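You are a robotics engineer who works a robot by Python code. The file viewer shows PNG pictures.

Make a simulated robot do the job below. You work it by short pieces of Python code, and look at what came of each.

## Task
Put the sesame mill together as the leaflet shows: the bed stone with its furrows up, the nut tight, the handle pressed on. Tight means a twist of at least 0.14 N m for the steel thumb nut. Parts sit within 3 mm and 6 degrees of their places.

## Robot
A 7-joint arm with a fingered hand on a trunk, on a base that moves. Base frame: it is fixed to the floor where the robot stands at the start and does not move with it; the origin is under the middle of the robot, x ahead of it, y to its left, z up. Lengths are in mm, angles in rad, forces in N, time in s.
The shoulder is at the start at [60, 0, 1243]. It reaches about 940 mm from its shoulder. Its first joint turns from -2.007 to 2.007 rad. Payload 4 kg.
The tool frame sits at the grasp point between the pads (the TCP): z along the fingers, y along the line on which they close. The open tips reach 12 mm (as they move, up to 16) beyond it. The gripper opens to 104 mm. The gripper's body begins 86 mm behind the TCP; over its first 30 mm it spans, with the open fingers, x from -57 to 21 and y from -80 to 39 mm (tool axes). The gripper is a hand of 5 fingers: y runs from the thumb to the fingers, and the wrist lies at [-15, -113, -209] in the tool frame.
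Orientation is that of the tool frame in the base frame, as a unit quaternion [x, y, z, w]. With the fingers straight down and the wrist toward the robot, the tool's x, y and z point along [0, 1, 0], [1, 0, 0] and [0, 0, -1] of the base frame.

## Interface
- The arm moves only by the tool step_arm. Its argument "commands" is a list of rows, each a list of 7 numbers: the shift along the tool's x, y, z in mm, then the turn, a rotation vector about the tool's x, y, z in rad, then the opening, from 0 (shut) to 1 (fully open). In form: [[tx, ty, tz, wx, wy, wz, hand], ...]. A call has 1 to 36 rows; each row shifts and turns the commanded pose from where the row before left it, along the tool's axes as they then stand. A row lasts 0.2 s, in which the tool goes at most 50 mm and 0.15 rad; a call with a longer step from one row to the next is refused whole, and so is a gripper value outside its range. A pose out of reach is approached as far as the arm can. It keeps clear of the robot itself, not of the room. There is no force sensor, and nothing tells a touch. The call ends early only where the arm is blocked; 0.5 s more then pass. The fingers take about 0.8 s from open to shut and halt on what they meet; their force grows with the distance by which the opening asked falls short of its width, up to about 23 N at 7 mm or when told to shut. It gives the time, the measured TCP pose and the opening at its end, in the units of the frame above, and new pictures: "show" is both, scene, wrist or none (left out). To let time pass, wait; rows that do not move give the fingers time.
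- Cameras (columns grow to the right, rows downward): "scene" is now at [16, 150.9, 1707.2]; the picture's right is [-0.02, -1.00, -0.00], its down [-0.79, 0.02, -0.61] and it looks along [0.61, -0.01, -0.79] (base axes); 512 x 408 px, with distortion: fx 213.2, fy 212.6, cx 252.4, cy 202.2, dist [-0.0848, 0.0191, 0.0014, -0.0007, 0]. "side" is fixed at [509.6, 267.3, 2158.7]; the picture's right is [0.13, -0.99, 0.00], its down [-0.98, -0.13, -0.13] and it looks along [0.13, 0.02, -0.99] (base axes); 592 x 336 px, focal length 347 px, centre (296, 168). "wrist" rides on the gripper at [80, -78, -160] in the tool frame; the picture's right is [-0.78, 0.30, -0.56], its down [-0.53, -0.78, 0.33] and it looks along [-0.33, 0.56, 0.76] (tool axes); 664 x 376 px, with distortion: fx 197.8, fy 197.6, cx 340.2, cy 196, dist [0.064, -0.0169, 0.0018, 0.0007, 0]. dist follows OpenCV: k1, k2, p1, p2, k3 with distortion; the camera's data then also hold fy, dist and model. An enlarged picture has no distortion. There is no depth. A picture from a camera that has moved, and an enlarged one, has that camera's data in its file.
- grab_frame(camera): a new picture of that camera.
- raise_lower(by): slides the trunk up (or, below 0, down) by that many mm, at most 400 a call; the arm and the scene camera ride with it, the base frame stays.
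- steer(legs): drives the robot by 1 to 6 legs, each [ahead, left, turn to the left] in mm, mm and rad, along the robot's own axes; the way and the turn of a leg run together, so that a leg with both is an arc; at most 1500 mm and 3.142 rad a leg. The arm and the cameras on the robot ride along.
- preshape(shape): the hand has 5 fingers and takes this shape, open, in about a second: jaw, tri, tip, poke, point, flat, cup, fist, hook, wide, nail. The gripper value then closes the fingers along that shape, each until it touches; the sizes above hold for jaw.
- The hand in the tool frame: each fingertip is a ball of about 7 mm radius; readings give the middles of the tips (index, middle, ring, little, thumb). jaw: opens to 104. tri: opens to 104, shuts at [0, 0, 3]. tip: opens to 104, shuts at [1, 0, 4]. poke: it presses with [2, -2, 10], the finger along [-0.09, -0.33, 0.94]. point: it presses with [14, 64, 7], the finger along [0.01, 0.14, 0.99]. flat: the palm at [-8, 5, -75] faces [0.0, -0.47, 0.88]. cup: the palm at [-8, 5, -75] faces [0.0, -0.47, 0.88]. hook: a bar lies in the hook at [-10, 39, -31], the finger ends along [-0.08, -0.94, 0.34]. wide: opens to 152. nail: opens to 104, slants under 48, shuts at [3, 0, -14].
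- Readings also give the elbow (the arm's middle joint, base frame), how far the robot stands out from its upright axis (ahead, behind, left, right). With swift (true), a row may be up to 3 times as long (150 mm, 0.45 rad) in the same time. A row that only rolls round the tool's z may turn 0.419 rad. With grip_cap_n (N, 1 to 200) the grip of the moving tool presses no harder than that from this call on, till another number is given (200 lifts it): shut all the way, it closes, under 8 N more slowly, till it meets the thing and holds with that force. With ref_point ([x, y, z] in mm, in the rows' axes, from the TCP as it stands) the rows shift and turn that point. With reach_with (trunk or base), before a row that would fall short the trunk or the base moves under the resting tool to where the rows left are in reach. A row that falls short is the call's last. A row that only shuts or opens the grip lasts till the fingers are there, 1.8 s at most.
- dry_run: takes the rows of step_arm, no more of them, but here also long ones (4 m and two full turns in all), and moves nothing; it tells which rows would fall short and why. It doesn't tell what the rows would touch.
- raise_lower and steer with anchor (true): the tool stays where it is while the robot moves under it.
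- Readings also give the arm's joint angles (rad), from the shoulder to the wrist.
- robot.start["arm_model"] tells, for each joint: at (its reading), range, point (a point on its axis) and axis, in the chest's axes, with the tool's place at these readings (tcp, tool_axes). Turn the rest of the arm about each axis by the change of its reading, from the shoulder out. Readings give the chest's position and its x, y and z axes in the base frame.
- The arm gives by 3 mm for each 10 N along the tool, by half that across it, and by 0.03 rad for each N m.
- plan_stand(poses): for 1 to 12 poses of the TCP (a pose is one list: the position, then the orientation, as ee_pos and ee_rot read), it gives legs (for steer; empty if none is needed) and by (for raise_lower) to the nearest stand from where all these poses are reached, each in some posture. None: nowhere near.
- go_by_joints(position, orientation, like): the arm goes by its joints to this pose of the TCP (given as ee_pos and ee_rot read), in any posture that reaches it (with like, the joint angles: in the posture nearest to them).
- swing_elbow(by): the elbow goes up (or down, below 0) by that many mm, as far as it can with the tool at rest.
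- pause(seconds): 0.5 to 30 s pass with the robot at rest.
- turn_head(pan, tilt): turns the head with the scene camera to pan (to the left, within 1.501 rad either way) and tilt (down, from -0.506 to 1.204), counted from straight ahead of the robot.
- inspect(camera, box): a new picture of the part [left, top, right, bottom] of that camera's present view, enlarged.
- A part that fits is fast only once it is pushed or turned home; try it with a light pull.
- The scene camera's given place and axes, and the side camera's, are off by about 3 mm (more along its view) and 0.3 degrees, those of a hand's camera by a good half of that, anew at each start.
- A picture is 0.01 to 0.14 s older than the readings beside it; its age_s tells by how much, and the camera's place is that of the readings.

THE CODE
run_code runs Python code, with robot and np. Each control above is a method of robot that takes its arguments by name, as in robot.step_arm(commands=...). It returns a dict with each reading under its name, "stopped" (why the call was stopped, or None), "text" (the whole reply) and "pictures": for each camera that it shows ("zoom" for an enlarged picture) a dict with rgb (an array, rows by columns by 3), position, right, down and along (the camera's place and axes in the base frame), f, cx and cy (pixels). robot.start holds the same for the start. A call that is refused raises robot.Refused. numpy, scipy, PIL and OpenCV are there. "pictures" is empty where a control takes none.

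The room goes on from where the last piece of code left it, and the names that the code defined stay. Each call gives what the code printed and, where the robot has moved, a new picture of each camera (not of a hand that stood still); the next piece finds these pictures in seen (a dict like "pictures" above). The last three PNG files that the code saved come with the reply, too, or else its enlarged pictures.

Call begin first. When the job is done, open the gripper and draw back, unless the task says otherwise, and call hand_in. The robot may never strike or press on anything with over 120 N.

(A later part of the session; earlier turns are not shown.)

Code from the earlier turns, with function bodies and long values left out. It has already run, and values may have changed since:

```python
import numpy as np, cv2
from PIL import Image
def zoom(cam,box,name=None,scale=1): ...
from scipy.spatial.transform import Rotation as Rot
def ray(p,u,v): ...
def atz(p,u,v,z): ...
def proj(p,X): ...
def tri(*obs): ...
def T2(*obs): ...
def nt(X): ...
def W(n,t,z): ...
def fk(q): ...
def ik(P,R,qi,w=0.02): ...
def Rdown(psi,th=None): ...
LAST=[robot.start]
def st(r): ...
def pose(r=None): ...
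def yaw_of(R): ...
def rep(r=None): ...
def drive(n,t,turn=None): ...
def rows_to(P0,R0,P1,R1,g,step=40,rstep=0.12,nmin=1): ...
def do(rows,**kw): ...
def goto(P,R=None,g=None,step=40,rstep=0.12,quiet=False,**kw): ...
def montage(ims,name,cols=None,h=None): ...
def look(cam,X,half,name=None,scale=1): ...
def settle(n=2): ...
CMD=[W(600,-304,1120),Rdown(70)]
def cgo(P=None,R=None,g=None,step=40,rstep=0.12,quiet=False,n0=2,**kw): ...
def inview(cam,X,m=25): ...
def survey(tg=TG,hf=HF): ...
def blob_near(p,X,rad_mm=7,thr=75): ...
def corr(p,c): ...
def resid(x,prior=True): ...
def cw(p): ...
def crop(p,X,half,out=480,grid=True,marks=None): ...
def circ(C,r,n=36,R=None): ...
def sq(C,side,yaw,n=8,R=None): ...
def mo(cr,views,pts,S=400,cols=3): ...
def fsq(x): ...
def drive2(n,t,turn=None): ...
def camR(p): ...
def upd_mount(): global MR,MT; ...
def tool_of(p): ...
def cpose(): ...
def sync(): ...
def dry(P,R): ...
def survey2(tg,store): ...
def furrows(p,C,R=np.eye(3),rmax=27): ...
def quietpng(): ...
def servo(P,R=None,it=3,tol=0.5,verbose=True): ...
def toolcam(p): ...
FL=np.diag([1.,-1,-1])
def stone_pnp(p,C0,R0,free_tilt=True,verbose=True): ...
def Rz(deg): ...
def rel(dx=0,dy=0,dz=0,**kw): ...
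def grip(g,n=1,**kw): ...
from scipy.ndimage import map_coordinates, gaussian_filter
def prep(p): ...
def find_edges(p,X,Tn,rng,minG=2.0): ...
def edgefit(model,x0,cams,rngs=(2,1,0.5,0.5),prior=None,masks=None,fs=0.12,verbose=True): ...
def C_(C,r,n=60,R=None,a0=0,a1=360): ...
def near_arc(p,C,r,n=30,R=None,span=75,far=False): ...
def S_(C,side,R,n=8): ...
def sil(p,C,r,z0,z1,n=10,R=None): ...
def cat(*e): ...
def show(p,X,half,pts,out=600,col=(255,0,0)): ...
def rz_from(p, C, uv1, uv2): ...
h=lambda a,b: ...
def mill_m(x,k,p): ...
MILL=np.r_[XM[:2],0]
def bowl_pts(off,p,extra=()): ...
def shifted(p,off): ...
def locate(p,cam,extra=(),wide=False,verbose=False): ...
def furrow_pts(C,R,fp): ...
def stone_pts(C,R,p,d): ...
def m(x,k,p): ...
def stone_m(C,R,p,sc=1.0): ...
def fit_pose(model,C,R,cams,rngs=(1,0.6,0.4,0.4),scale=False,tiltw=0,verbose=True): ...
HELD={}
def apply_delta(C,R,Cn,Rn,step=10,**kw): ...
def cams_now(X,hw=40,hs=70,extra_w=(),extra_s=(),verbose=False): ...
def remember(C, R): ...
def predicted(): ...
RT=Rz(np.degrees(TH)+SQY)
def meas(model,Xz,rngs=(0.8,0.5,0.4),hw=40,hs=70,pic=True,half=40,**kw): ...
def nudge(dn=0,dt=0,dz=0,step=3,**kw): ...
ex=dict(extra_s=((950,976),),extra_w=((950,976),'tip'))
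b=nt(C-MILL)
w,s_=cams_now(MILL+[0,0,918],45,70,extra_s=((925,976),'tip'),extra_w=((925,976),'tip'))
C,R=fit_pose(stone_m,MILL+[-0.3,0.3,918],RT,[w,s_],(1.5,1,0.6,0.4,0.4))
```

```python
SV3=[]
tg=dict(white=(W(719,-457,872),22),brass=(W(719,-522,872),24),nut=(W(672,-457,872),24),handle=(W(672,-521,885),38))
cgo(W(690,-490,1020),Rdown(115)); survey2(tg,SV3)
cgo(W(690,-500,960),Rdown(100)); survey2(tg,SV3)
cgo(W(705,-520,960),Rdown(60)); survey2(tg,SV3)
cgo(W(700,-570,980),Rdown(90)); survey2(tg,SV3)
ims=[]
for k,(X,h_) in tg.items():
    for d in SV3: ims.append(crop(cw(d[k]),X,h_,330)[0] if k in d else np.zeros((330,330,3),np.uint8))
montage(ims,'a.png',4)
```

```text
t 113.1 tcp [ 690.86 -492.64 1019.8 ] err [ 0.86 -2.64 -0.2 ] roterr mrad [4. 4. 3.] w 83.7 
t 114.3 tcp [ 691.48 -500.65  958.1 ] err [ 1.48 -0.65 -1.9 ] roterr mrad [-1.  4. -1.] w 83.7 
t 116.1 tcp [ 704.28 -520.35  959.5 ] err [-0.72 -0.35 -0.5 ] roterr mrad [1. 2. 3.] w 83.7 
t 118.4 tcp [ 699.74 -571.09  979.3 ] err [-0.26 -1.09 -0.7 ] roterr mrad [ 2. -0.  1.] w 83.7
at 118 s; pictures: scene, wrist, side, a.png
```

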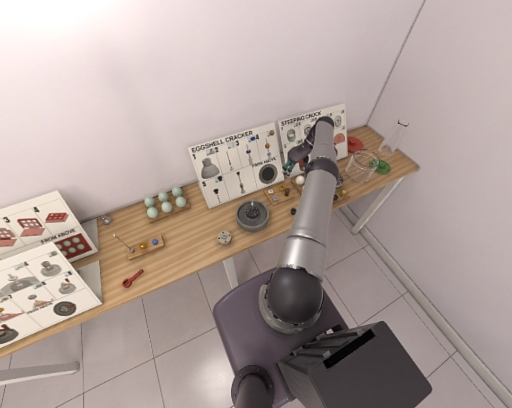

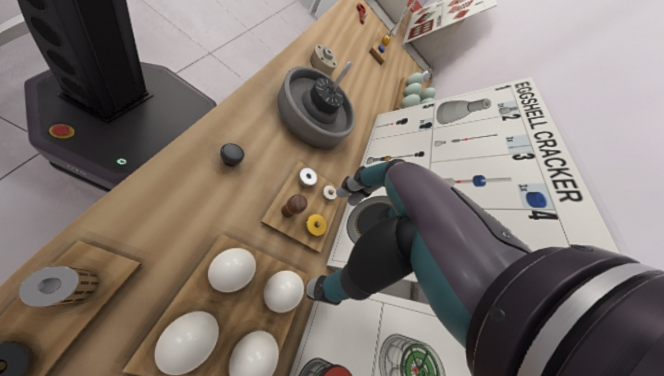

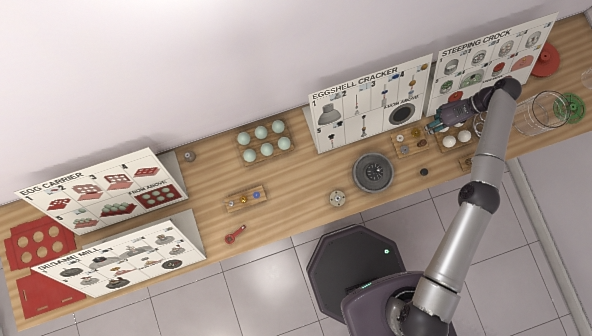

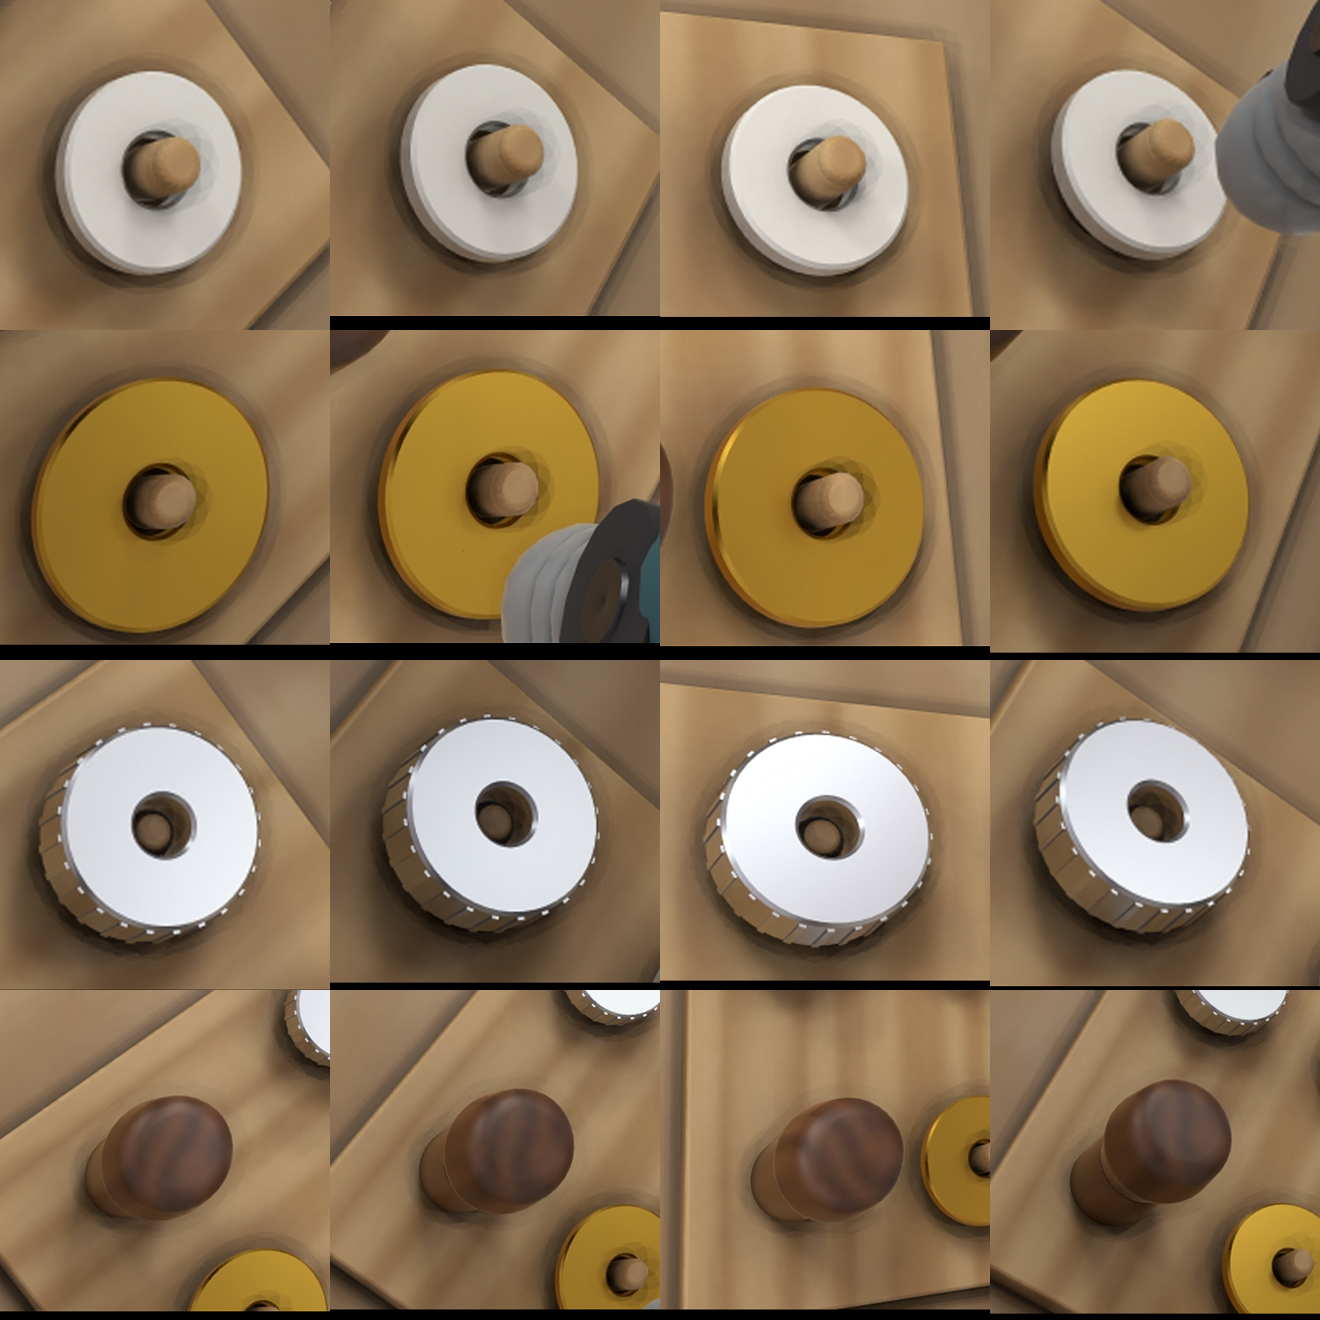

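```python
cgo(W(620,-520,980),Rdown(60))
cgo(W(500,-500,930),Rdown(15)); survey2(tg,SV3)
bd=look('wrist',W(695,-490,870),55); Image.fromarray(bd['rgb']).resize((1328,752),Image.LANCZOS).save('b.png')
ims=[crop(cw(SV3[-1][k]),X,h_,400)[0] for k,(X,h_) in tg.items()]
montage(ims,'a.png',4); print(LAST[0]['elbow'],LAST[0]['joint angles'])
```

```text
t 120.0 tcp [ 618.95 -519.91  978.7 ] err [-1.05  0.09 -1.3 ] roterr mrad [ 5.  2. -3.] w 83.7 
t 122.6 tcp [ 499.35 -500.09  929.1 ] err [-0.65 -0.09 -0.9 ] roterr mrad [ 6. -1.  5.] w 83.7 
[420.5, -336.9, 1440.1] [1.522, 0.963, 0.524, 1.922, 0.707, 0.344, -2.15]
at 123 s; pictures: scene, wrist, side, b.png, a.png
```

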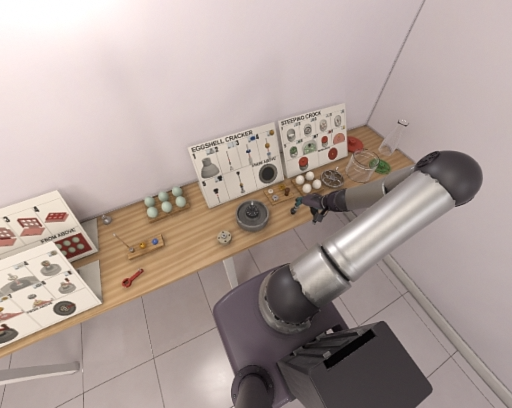

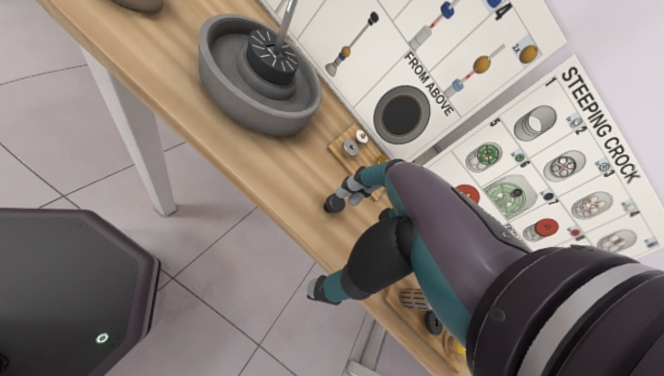

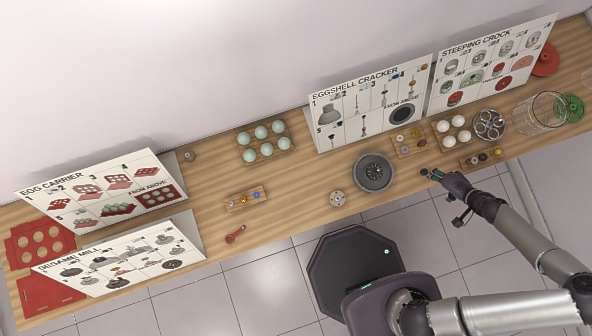

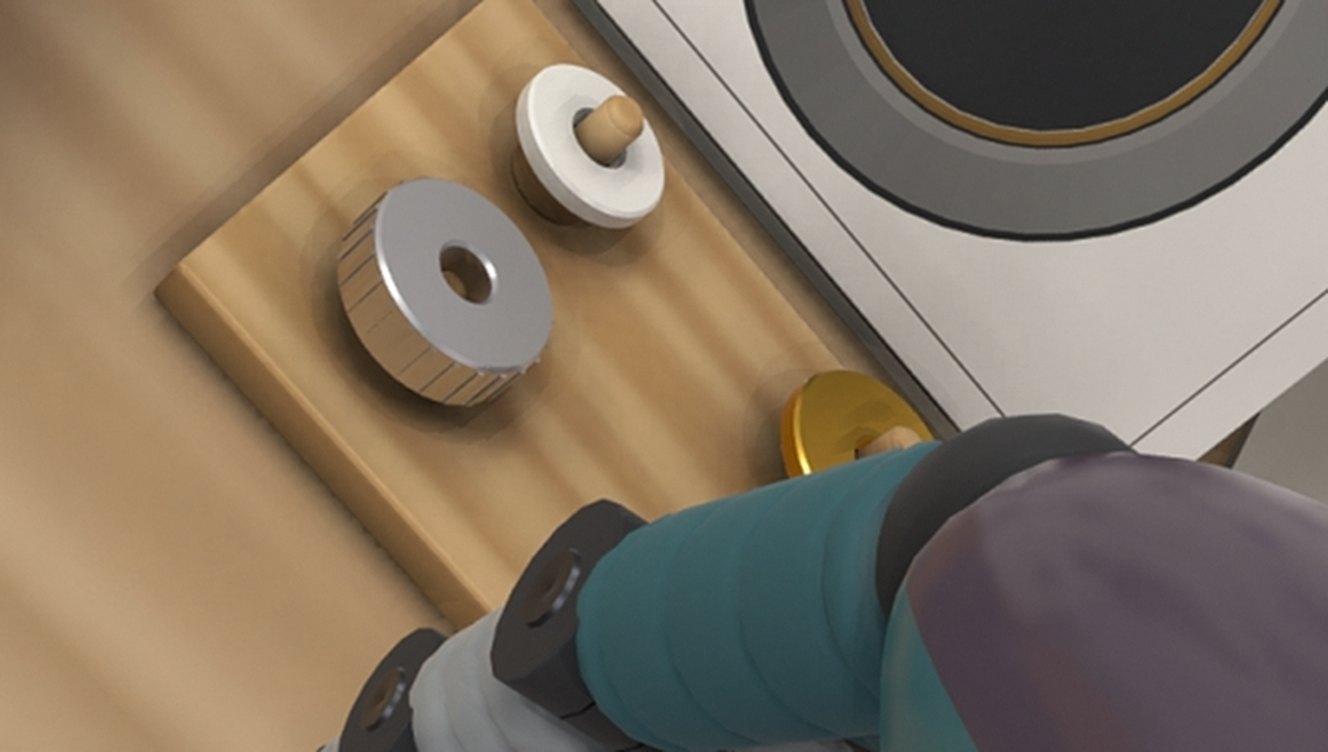

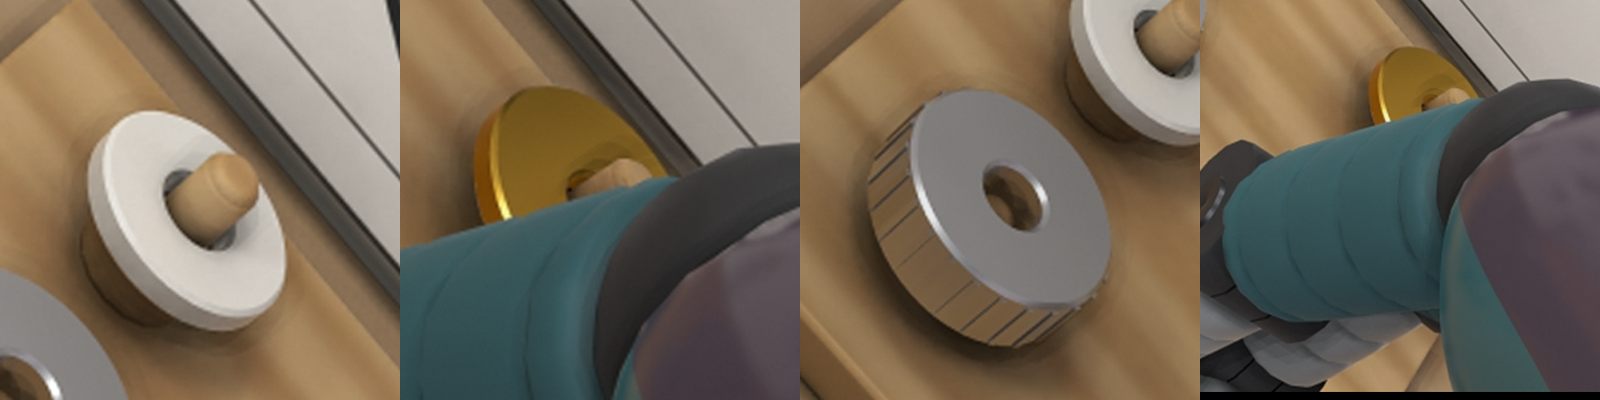

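```python
def disc_pts(C,R,p,d,hole=True,n=1):
    ro,th,ri,ch=d; z=R[:,2]
    e=[near_arc(p,C-z*ch*0.5,ro-ch*0.35,40,R,85,far=True),near_arc(p,C-z*(th-ch*0.5),ro-ch*0.2,36,R,75),near_arc(p,C,ro-ch,30,R,70)]
    if hole: e.append(C_(C,ri,30,R))
    return cat(*e)
I3=np.eye(3)
def fit_disc(key,C0,d0,idx,clicks=None):
    cams=[cw(SV3[i][key]) for i in idx]
    # start: each view's offset from the colour blob
    def m(x,k,p): return disc_pts(x[:3]+x[6+3*k:9+3*k],I3,p,(x[3],x[4],x[5],d0[3]))
    x=edgefit(m,np.r_[C0,d0[:3],np.zeros(3*len(cams))],cams,rngs=(2,1.5,1,0.6,0.4,0.4),prior=lambda x:x[6:]*0.15)
    print(key,nt(x[:3]),x[3:6],[nt(a) for a in x[6:].reshape(-1,3)])
    return x,[show(p,x[:3],d0[0]+6,m(x,k,p)[0][::2],300) for k,p in enumerate(cams)]
def clk(key,pts,S=330):
    o=[]
    for i,(a,b) in pts.items():
        p=cw(SV3[i][key]); o.append((p,*crop(p,*tg[key],S if i<4 else 400)[1](a,b)))
    return tri(*o)
Cw,e=clk('white',{0:(153,169),1:(163,160),2:(159,175),3:(152,158),4:(197,210)}); print(nt(Cw),e)
print('peg top',nt(clk('white',{0:(177,163),1:(190,151),2:(183,161),3:(181,143),4:(237,177)})[0]))
Cb,e=clk('brass',{0:(155,172),1:(168,160),2:(163,172),3:(161,158)}); print(nt(Cb),e)
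Cn,e=clk('nut',{0:(163,165),1:(176,154),2:(170,167),3:(168,150),4:(216,195)}); print(nt(Cn),e)
xw,i1=fit_disc('white',Cw,(13,4,4.8,0.6),range(5)); xb,i2=fit_disc('brass',Cb,(17,4,4.8,0.6),range(5)); xn,i3=fit_disc('nut',Cn,(15,11,4.5,0.8),range(5))
montage(i1+i2+i3,'a.png',5)
pb=cw(bd); print('board corner',[(z,nt(atz(pb,*h(180,264),z))) for z in (857,859,861)],nt(atz(pb,*h(155,292),851)))
```

```text
[ 717.87 -457.72  871.94] [0.99, 1.06, 0.73, 1.06, 0.29]
peg top [ 718.14 -457.81  878.55]
[ 717.45 -523.15  875.15] [1.35, 1.09, 0.38, 0.66]
[ 671.31 -457.76  875.49] [1.01, 1.26, 0.84, 0.93, 0.48]
  edges 635 inl 556 med 0.077
white [ 718.67 -457.05  870.33] [13.47  2.3   4.79] [array([ 0.39, -0.35, -1.28]), array([0.3 , 1.12, 0.71]), array([ 0.73, -0.62, -0.91]), array([-0.75,  0.55,  0.58]), array([-0.65, -0.66,  0.8 ])]
  edges 559 inl 517 med 0.056
brass [ 717.71 -523.02  874.62] [16.71  3.95  5.09] [array([ 0.58, -1.02, -0.04]), array([0.05, 0.86, 0.48]), array([-0.26, -0.43, -0.34]), array([-0.82, -0.06,  0.17]), array([ 0.49,  0.66, -0.28])]
  edges 667 inl 634 med 0.049
nut [ 671.53 -457.55  874.69] [15.02  9.84  4.96] [array([ 0.23, -0.71, -0.65]), array([0.14, 1.09, 0.84]), array([ 0.57, -0.46, -1.  ]), array([-0.78,  0.36,  0.76]), array([-0.15, -0.22,  0.03])]
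board corner [(857, array([ 649.64, -430.95,  857.  ])), (859, array([ 647.54, -431.08,  859.  ])), (861, array([ 645.44, -431.22,  861.  ]))] [ 648.72 -431.19  851.  ]
at 123 s; pictures: a.png
```

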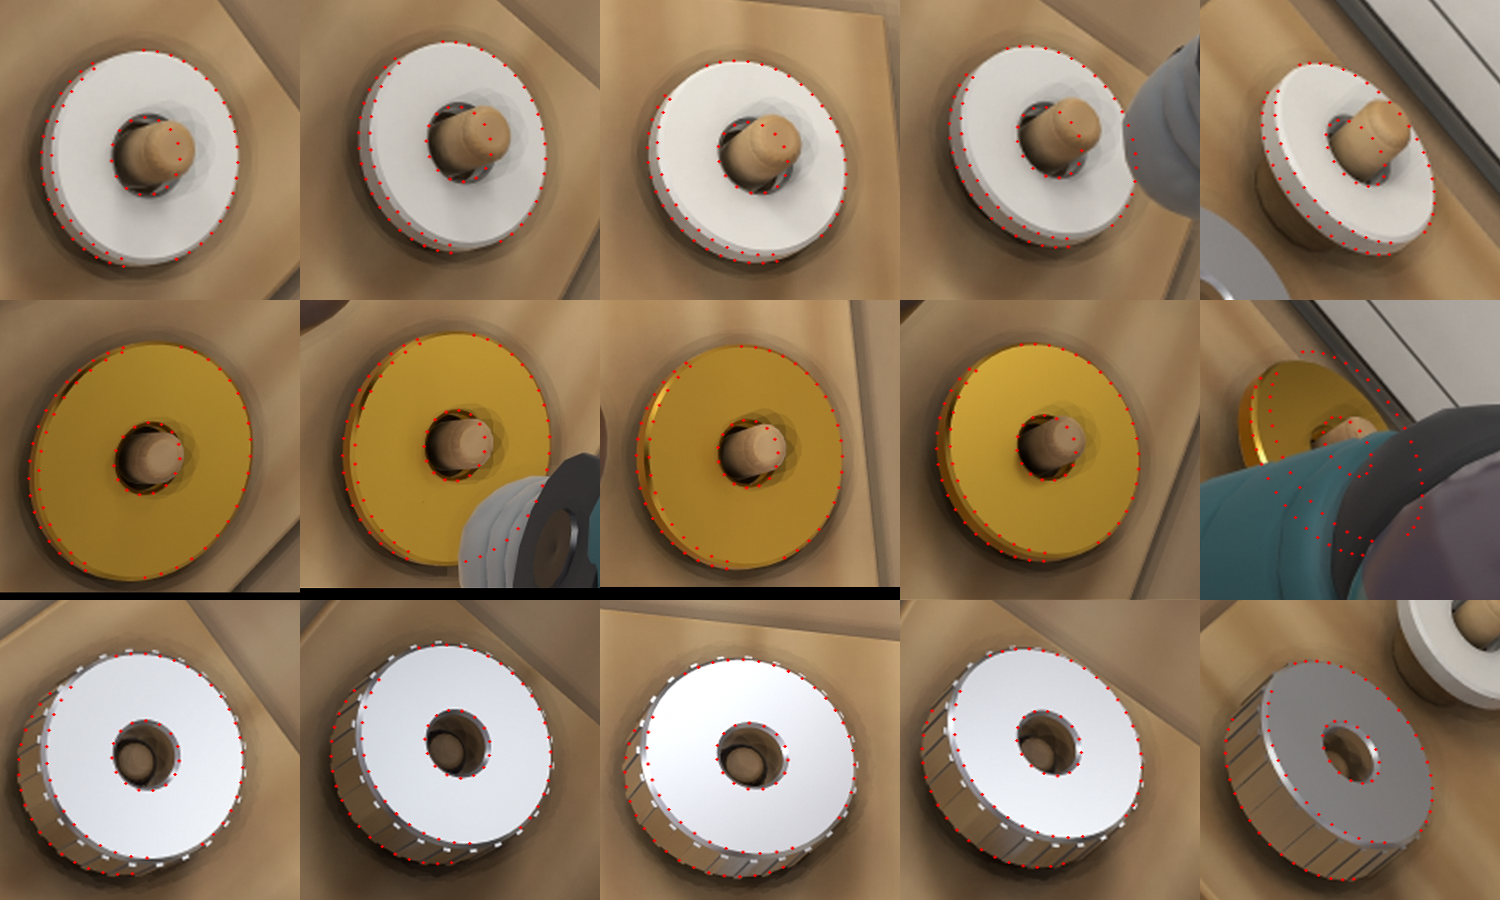

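```python
VO=xn[6:].reshape(-1,3)
def wash_pts(C,R,p,d):
    ro,th,ri,ch=d; z=R[:,2]
    return cat(near_arc(p,C,ro-ch,24,R,40,far=True),sil(p,C,ro,-th+ch,-ch,3,R),near_arc(p,C-z*(th-ch),ro,36,R,80),near_arc(p,C,ri,16,R,110),near_arc(p,C,ro-ch,24,R,60))
out=[];WD={}
for key,C0,d0 in [('white',W(718.1,-457.6,871.3),(13.2,3.6,5,0.6)),('brass',W(718.3,-522.3,871.3),(17,3.6,5,0.6))]:
    cams=[shifted(cw(SV3[i][key]),VO[i]) for i in range(5)]
    x=edgefit(lambda x,k,p:wash_pts(x[:3],I3,p,x[3:7]),np.r_[C0,d0],cams,rngs=(0.9,0.6,0.5,0.4,0.3)); WD[key]=x
    print(key,nt(x[:3]),x[3:]); out+=[show(p,x[:3],d0[0]+4,wash_pts(x[:3],I3,p,x[3:7])[0][::2],320) for p in cams]
montage(out,'a.png',5)
```

```text
edges 521 inl 503 med 0.060
white [ 718.61 -457.33  870.98] [12.93  2.88  4.82 -0.06]
  edges 460 inl 429 med 0.085
brass [ 718.87 -522.31  871.32] [17.02  3.99  5.18  0.61]
at 123 s; pictures: a.png
```

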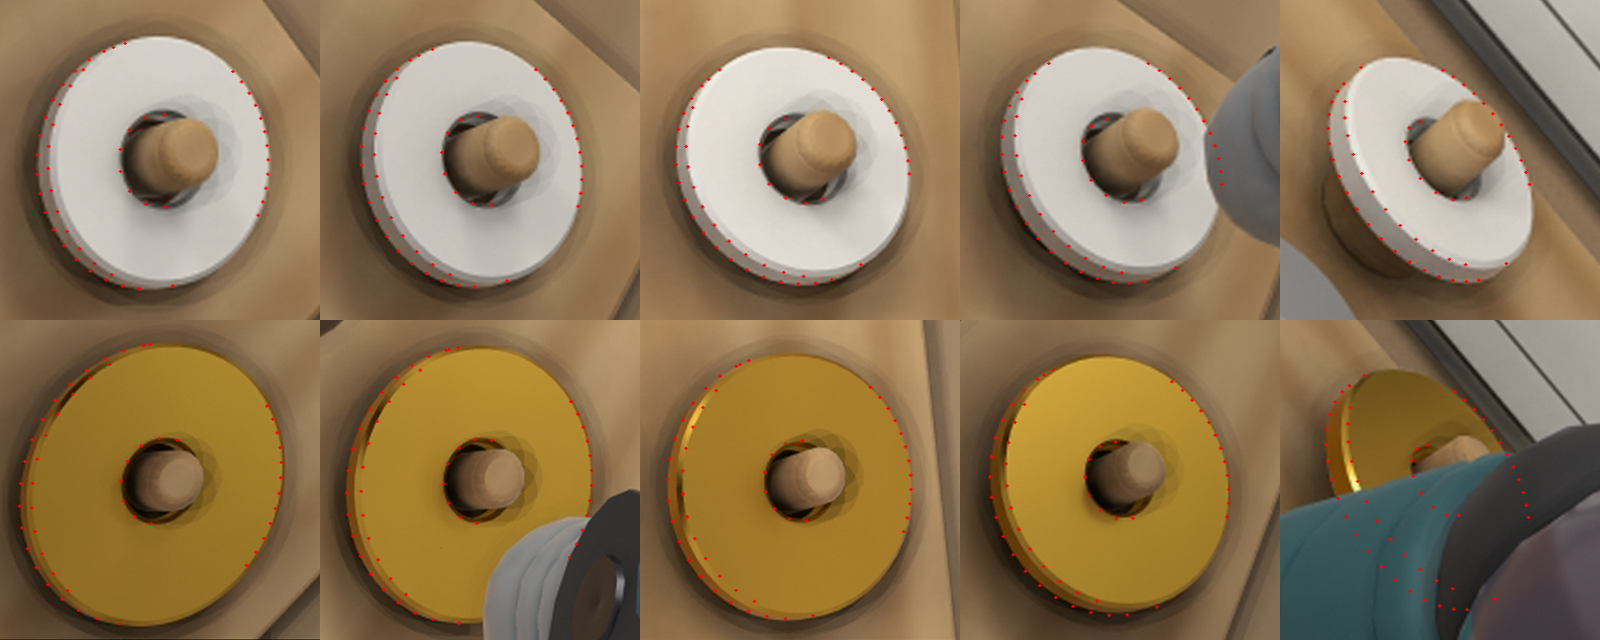

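```python
cgo(W(560,-450,1040),Rdown(60))
drive2(165,-295); sync()
WHT=W(718.6,-457.3,871.5); BRS=W(718.9,-522.3,871.4); NUT=W(671.5,-457.5,874.9)
cgo(WHT+[0,0,100],Rdown(100),g=0.45)
cgo(WHT+[0,0,35],step=20)
st(robot.turn_head(pan=-0.45,tilt=0.95))
DW=(13,4,5,0.5); DB=(17,4,5.1,0.6)
def white_m(C,R,p):
    z=R[:,2]
    return cat(near_arc(p,C-z*0.25,12.8,40,R,85,far=True),near_arc(p,C-z*3.5,13,36,R,80),near_arc(p,C,4.95,16,R,110),near_arc(p,C-z*0.5,13,24,R,55))
def loc_free(model,C0,p,wz=0.3,rngs=(2.5,1.5,0.8,0.5,0.4),R=I3):
    x=edgefit(lambda x,k,p:model(x,R,p),C0,[p],rngs,prior=lambda x:np.array([(x[2]-C0[2])*wz]))
    return x
def coarse(model,C0,R,p,rad=5):
    g=prep(p); Gm=np.sqrt(sum(cv2.Sobel(c,cv2.CV_64F,1,0)**2+cv2.Sobel(c,cv2.CV_64F,0,1)**2 for c in g)); Gm=np.sqrt(np.minimum(Gm,200))
    Gm=gaussian_filter(Gm,1.0)
    uv=proj(p,model(C0,R,p)[0]); sc=p['f']/((C0-p['position'])@p['along']); rg=np.arange(-rad,rad+.01,0.2); A,B=np.meshgrid(rg,rg)
    S=map_coordinates(Gm,[uv[None,None,:,1]+B[...,None]*sc,uv[None,None,:,0]+A[...,None]*sc],order=1,cval=2).mean(2)
    i=np.unravel_index(np.argmax(S),S.shape); u,v=proj(p,C0)
    return atz(p,u+A[i]*sc,v+B[i]*sc,C0[2])
def see_free(model,C0,half=24,R=I3,wz=0.1,name='a.png'):
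    w=look('wrist',C0,half); Pm,Rm=tool_of(w); p=cw(w)
    C=loc_free(model,coarse(model,C0,R,p),p,wz,(0.8,0.5,0.4),R)
    print('seen at',nt(C),'tcp',nt(Pm),'ee',nt(pose()[0]),'in tool',Rm.T@(C-Pm))
    s_=look('scene',Pm,70)
    montage([show(p,C,half,model(C,R,p)[0][::2],450),s_['rgb']],name,2,450)
    return C,Pm,Rm
C,Pm,Rm=see_free(white_m,WHT); print(LAST[0]['fingertips'],LAST[0]['joint angles'])
```

```text
t 124.8 tcp [ 558.9  -449.09 1038.7 ] err [-1.1   0.91 -1.3 ] roterr mrad [-4.  2.  1.] w 83.7 
robot at [ 162.41 -293.27    0.  ] 0.0011611527637759855 None
tcp [ 569.32 -541.57 1038.9 ] err [ 2.75 -1.93 -1.1 ]
t 128.0 tcp [ 714.75 -455.81  973.3 ] err [-3.85  1.49  1.8 ] roterr mrad [-8. -3. -1.] w 46.4 
t 129.5 tcp [ 716.9  -458.22  908.4 ] err [-1.7  -0.92  1.9 ] roterr mrad [-8. -3. -1.] w 46.4 
  edges 116 inl 114 med 0.043
seen at [ 720.66 -457.93  872.49] tcp [ 718.84 -458.15  908.86] ee [ 716.95 -458.13  908.5 ] in tool [-1.7   0.15 36.37]
[[8.6, 31.3, 4.2], [-8.9, 30.8, 3.8], [-24.6, -6.5, -55.9], [-36.9, -9.1, -62.2], [-0.3, -31.6, 2.7]] [0.714, 1.311, 0.485, 1.047, 0.03, 1.234, -2.241]
at 130 s; pictures: scene, wrist, side, a.png
```

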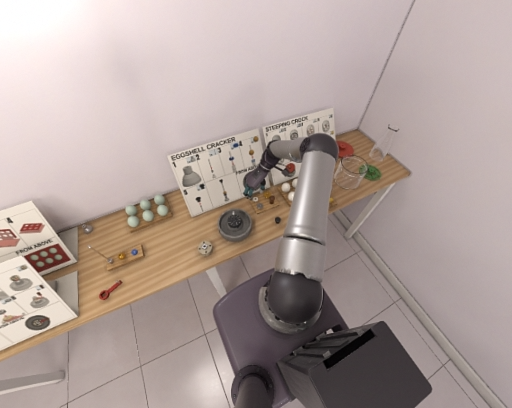

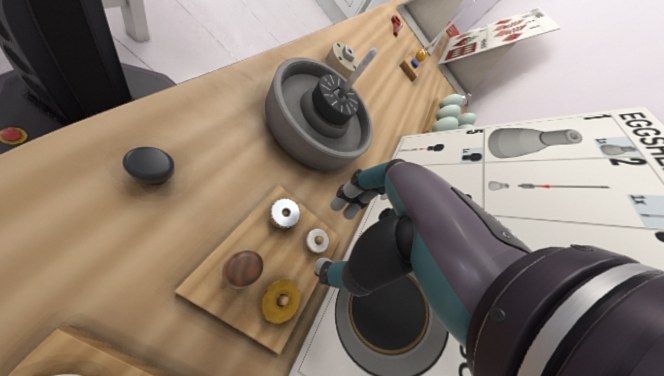

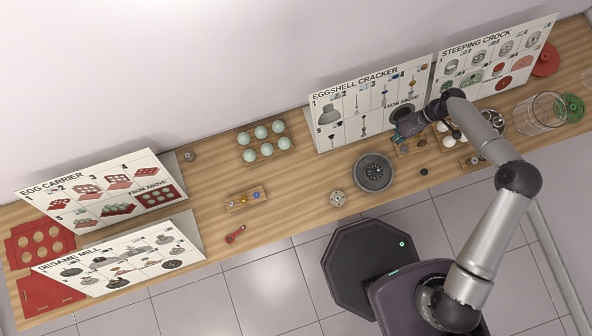

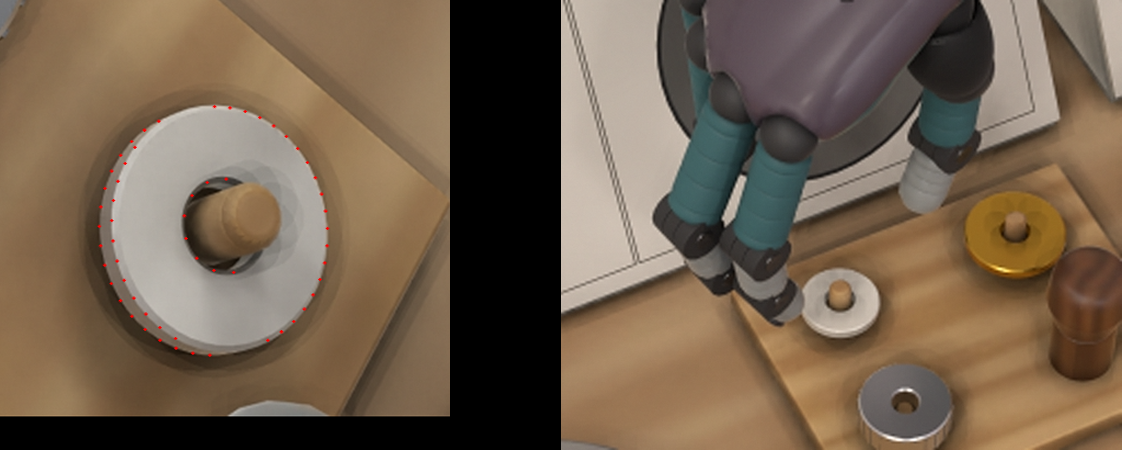

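```python
def to_tool(C,Pm,Rm,want,step=8,level=True,g=None):
    """move so that the seen point C gets to 'want' in the tool frame"""
    Rn=Rdown(yaw_of(Rm)) if level else Rm
    dR=Rn@Rm.T
    return cgo(CMD[0]+(C-Rn@np.array(want,float))-Pm,dR@CMD[1],step=step,n0=3,g=g)
to_tool(C,Pm,Rm,(0,0.3,9),g=0.4)
C,Pm,Rm=see_free(white_m,C)
to_tool(C,Pm,Rm,(0,0.3,1.4),step=3,level=False)
C,Pm,Rm=see_free(white_m,C); print(LAST[0]['fingertips'])
```

```text
t 132.3 tcp [ 720.07 -457.22  879.4 ] err [-0.39  0.16  0.27] roterr mrad [ 0. -3. -3.] w 41.6 
  edges 116 inl 115 med 0.043
seen at [ 719.6  -457.59  871.94] tcp [ 719.86 -458.    881.  ] ee [ 720.07 -457.22  879.4 ] in tool [0.16 0.38 9.06]
t 133.6 tcp [ 718.29 -457.9   871.7 ] err [-1.98 -0.62  0.22] roterr mrad [ 0. -3. -3.] w 41.6 
  edges 116 inl 113 med 0.043
seen at [ 718.57 -458.11  871.27] tcp [ 717.48 -458.3   873.16] ee [ 718.29 -457.9   871.7 ] in tool [-1.1  -0.    1.89]
[[8.6, 26.7, 3.5], [-9.4, 27.6, 4.1], [-24.5, -6.6, -55.1], [-36.9, -9.1, -62.2], [-0.5, -28.5, 2.9]]
at 134 s; pictures: scene, wrist, side, a.png
```

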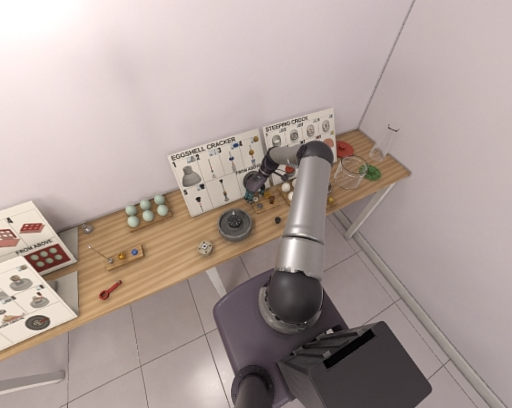

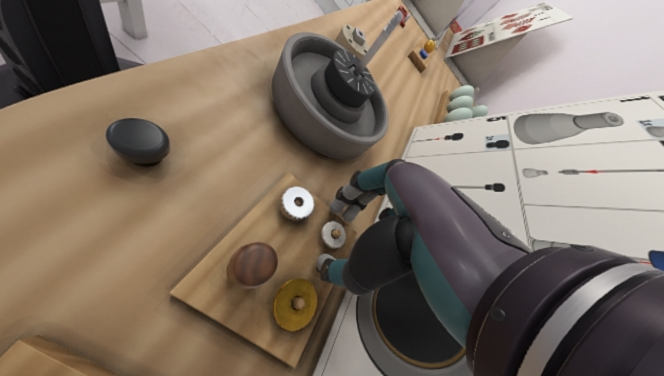

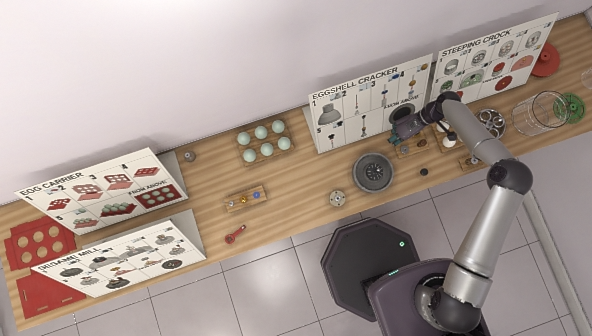

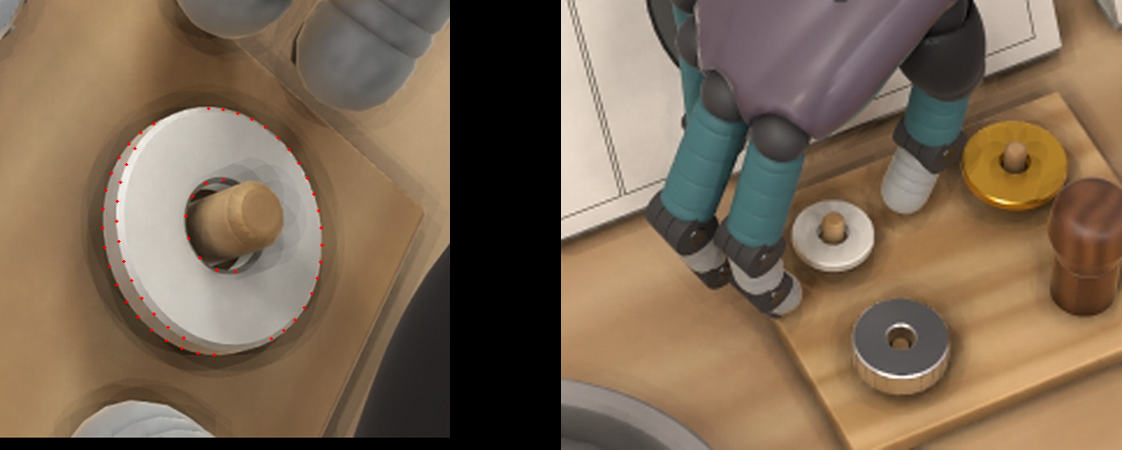

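```python
rel(-0.9,0,0.4,n0=3)
C,Pm,Rm=see_free(white_m,C)
grip(0.0,3,grip_cap_n=6)
C,Pm,Rm=see_free(white_m,C,name='b.png')
```

```text
t 134.5 tcp [ 720.07 -456.77  873.5 ] err [-1.08  0.35  2.43] roterr mrad [ 0. -3. -3.] w 41.6 
  edges 116 inl 115 med 0.044
seen at [ 719.57 -456.42  870.6 ] tcp [ 719.95 -456.3   872.45] ee [ 720.07 -456.77  873.5 ] in tool [ 0.39 -0.06  1.85]
grip 0.0 w 18.3 tips [8.6, 14.9, 4.4] [-8.9, 15.5, 2.6] [-0.2, -20.6, 2.6]
  edges 105 inl 99 med 0.062
seen at [ 720.34 -458.33  870.98] tcp [ 719.92 -456.62  872.35] ee [ 720.07 -456.99  873.3 ] in tool [-0.13 -1.76  1.36]
at 137 s; pictures: scene, wrist, side, a.png, b.png
```

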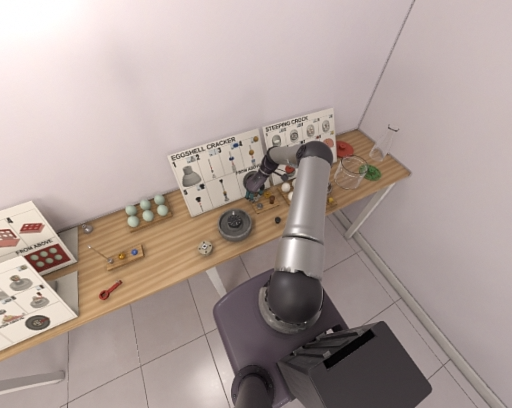

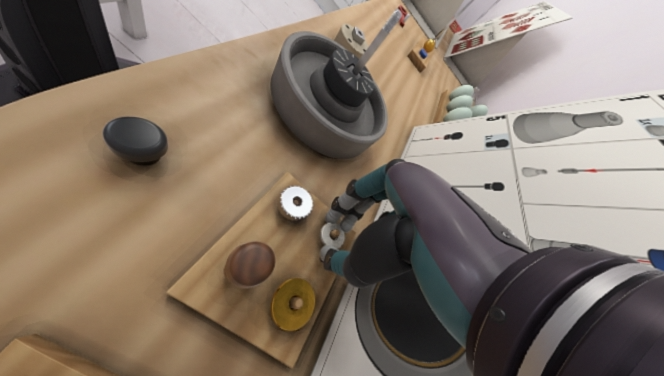

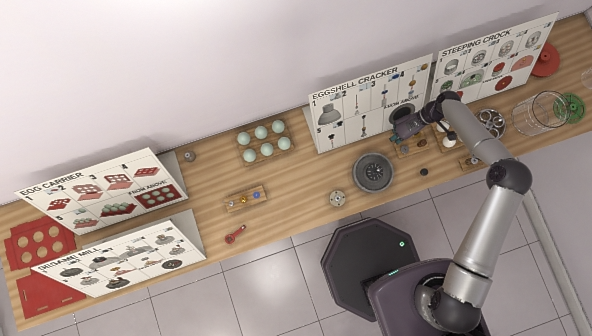

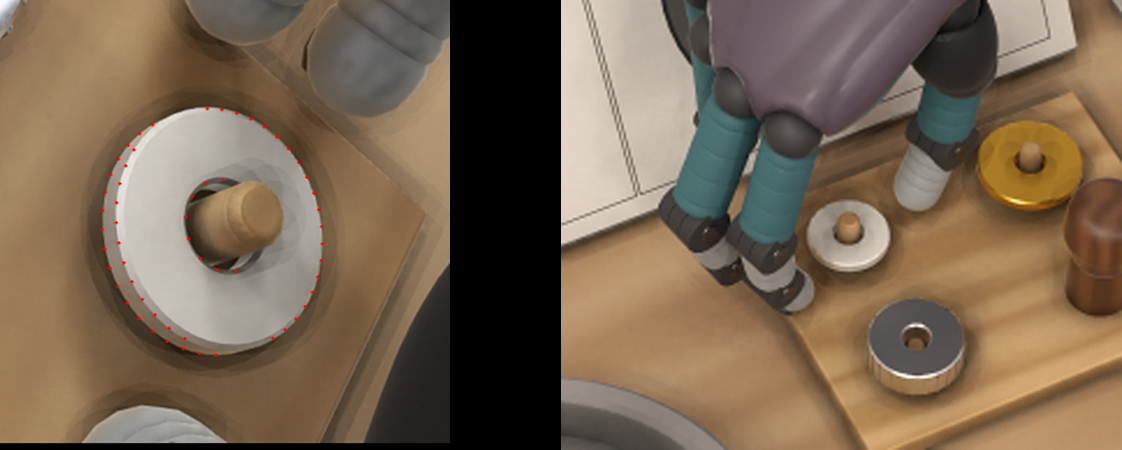

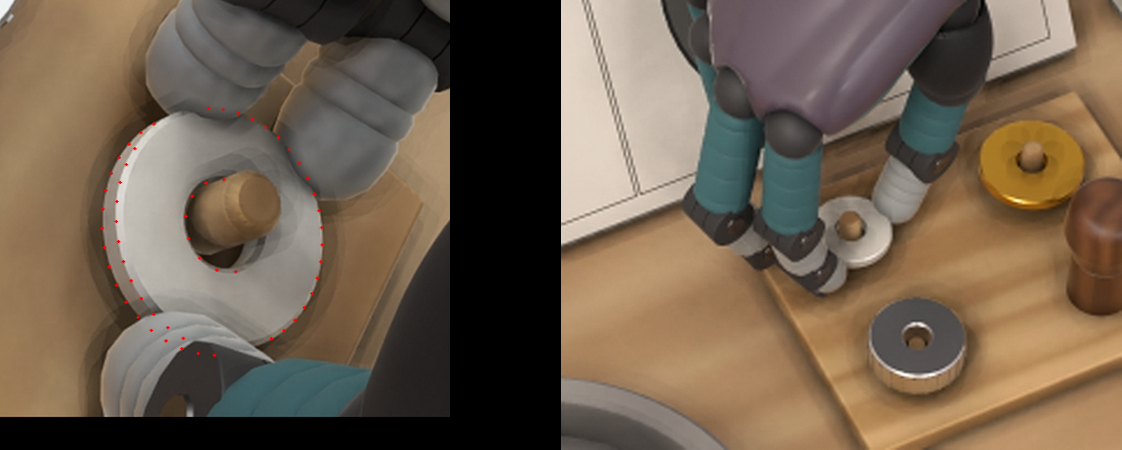

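```python
rel(0,1.2,0,n0=2)
nudge(0,0,15,step=3)
nudge(0,0,25,step=8)
Pm,Rm=cpose()
C,Pm,Rm=see_free(white_m,Pm+Rm@[-0.1,-1.8,1.4],wz=0.02); print(LAST[0]['fingertips'])
```

```text
t 137.3 tcp [ 719.67 -456.24  872.9 ] err [-1.27 -0.3   1.82] roterr mrad [ 0. -3. -3.] w 19.9 
t 139.0 tcp [ 720.52 -456.77  888.1 ] err [-0.42 -0.83  2.02] roterr mrad [ 0. -3. -3.] w 19.5 
t 140.5 tcp [ 719.4  -456.33  913.7 ] err [-1.54 -0.39  2.62] roterr mrad [ 0. -3. -3.] w 19.5 
  edges 92 inl 70 med 0.132
seen at [ 720.13 -459.31  911.64] tcp [ 720.04 -458.    913.67] ee [ 719.4  -456.33  913.7 ] in tool [ 0.14 -1.31  2.02]
[[8.5, 15.0, 3.6], [-9.1, 13.6, 3.3], [-25.5, -3.4, -65.2], [-36.5, -5.6, -70.0], [-0.5, -18.9, 2.4]]
at 141 s; pictures: scene, wrist, side, a.png
```

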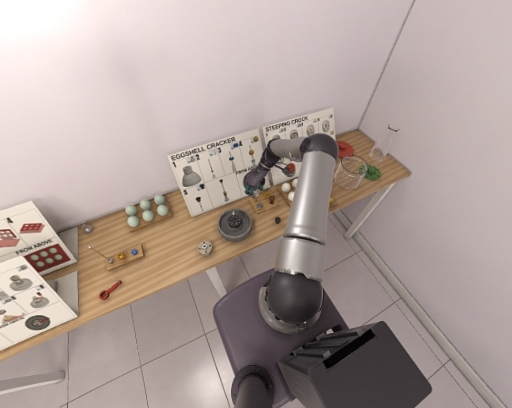

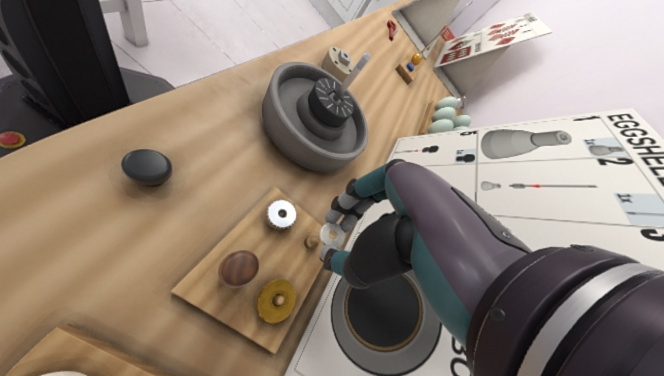

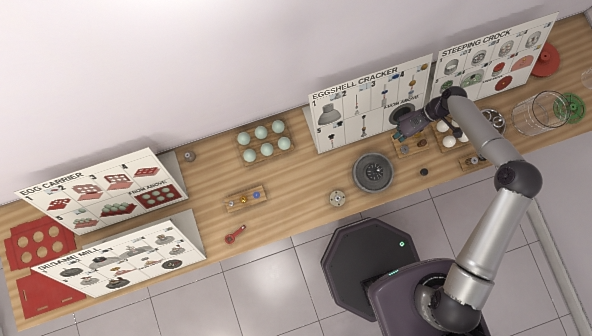

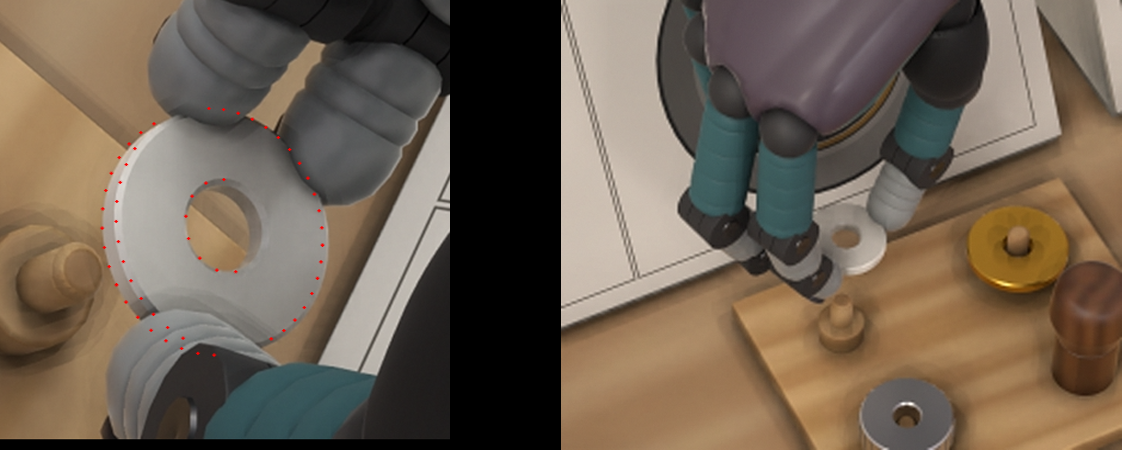

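```python
HELD['Ct']=Rm.T@(C-Pm); HELD['Rt']=FL.copy()
cgo(W(705,-450,1015),step=25)
cgo(MILL+[0,0,1015],step=25)
cgo(MILL+[0,0,997],step=10)
def bowl_pts(off,p,extra=()):
    C=lambda z:MILL+[0,0,z]+off
    e=[C_(C(895.4),66,120),C_(C(897.4),68,90),near_arc(p,C(895.4),75,70,span=105,far=True),near_arc(p,C(896.4),33,40,span=80),near_arc(p,C(881.4),38,40)]
    for t in extra:
        if isinstance(t,tuple): e.append(sil(p,C(0),4,t[0],t[1],12))
    if 'tip' in extra: e.append(C_(C(980.6),3,16))
    return cat(*e)
b=look('scene',MILL+[0,0,915],100); locate(b,'scene',((925,975),),wide=True,verbose=True)
def white_h(C,R,p):
    z=R[:,2]
    return cat(near_arc(p,C-z*0.25,12.8,40,R,85,far=True),near_arc(p,C-z*3.5,13,36,R,80),C_(C,4.95,30,R),near_arc(p,C-z*0.5,13,24,R,55),near_arc(p,C-z*4,4.95,12,R,50,far=True))
ex=dict(extra_s=((925,975),),extra_w=((925,960),))
C,R=meas(white_h,995,rngs=(1,0.7,0.5,0.4),hw=32,hs=55,half=24,verbose=True,**ex)
```

```text
t 142.4 tcp [ 701.98 -450.95 1016.6 ] err [-3.02 -0.95  1.6 ] roterr mrad [ 0. -3. -3.] w 19.3 
t 144.3 tcp [ 626.12 -309.42 1017.1 ] err [-2.27  1.33  2.1 ] roterr mrad [-2. -3. -5.] w 19.2 
t 145.5 tcp [ 626.92 -308.7   998.5 ] err [-1.46  2.05  1.5 ] roterr mrad [-2. -3. -3.] w 19.2 
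  edges 321 inl 300 med 0.070
  edges 336 inl 307 med 0.054
  edges 322 inl 299 med 0.065
offs [-1.2   0.82  0.08] [-1.68  1.57 -0.83] tcp [ -2.11  -0.34 998.94] ee [ -1.46   2.05 998.5 ] cmd [  0.   0. 997.]
  edges 247 inl 193 med 0.139
  rel mill [ -1.34  -1.43 996.33] tilt mrad [ 3. -5.] yaw -166.82 []
  in tool [-0.56 -1.23  2.6 ] [-1.  1.]
at 145 s; pictures: scene, wrist, side, a.png
```

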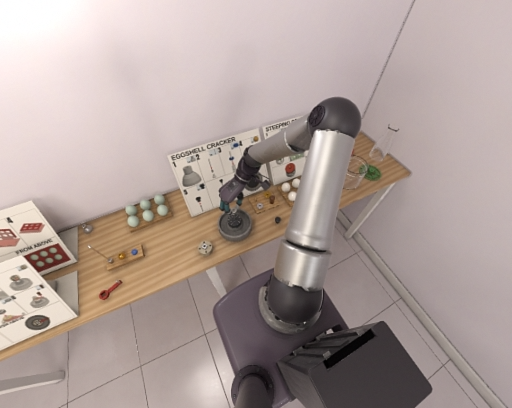

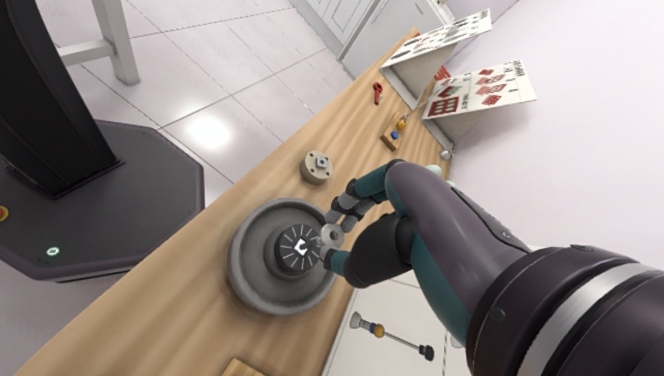

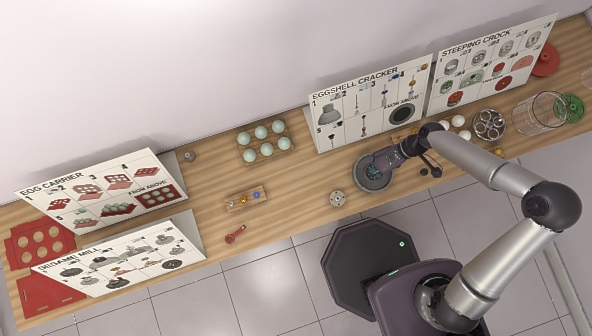

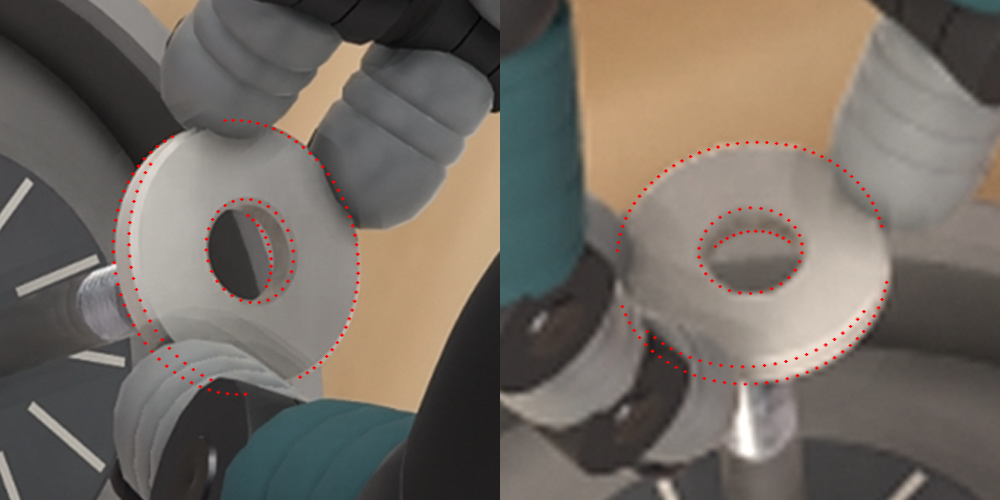

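```python
def score(model,C,R,cams,rng=0.4):
    tot=0
    for p in cams:
        X,Tn=model(C,R,p); q,nrm,ok,sc=find_edges(p,X,Tn,rng); r_=((proj(p,X)-q)*nrm).sum(1)/sc
        tot+=(ok*np.exp(-0.5*(r_/0.15)**2)).sum()
    return tot
def fit_round(model,C,R,cams,rngs=(1,0.6,0.4,0.4),starts=((0,0),),verbose=True,tw=0.0):
    best=None
    for a,b in starts:
        def m(x,k,p): return model(x[:3],Rot.from_rotvec([x[3]/20,x[4]/20,0]).as_matrix()@R,p)
        x=edgefit(m,np.r_[C,a*20,b*20],cams,rngs,verbose=False,prior=(lambda x:x[3:5]*tw) if tw else None); Rr=Rot.from_rotvec([x[3]/20,x[4]/20,0]).as_matrix()@R
        sc=score(model,x[:3],Rr,cams)
        if verbose and len(starts)>1: print('   ',round(sc),nt(x[:3]-MILL),(nt(Rr[:,2])[:2]*1000).round(0))
        if best is None or sc>best[0]: best=(sc,x[:3],Rr)
    if verbose: print('  score',round(best[0]),'rel mill',nt(best[1]-MILL),'tilt mrad',(nt(best[2][:,2])[:2]*1000).round(0))
    return best[1],best[2]
ST=[(0,0),(.08,0),(-.08,0),(0,.08),(0,-.08)]
w,s_=HELD['cams']
C,R=fit_round(white_h,C,R,[w,s_],starts=ST); remember(C,R)
montage([show(p,C,20,white_h(C,R,p)[0][::2],600) for p in(w,s_)],'a.png')
```

```text
152 [ -1.64  -1.48 996.76] [  3. -11.]
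    152 [ -1.65  -1.48 996.76] [  3. -13.]
    152 [ -1.64  -1.48 996.73] [  3. -11.]
    152 [ -1.64  -1.48 996.75] [  3. -11.]
    152 [ -1.63  -1.47 996.74] [  3. -11.]
  score 152 rel mill [ -1.64  -1.48 996.76] tilt mrad [  3. -11.]
  in tool [-0.26 -1.22  2.17] [ 1. -5.]
at 145 s; pictures: a.png
```

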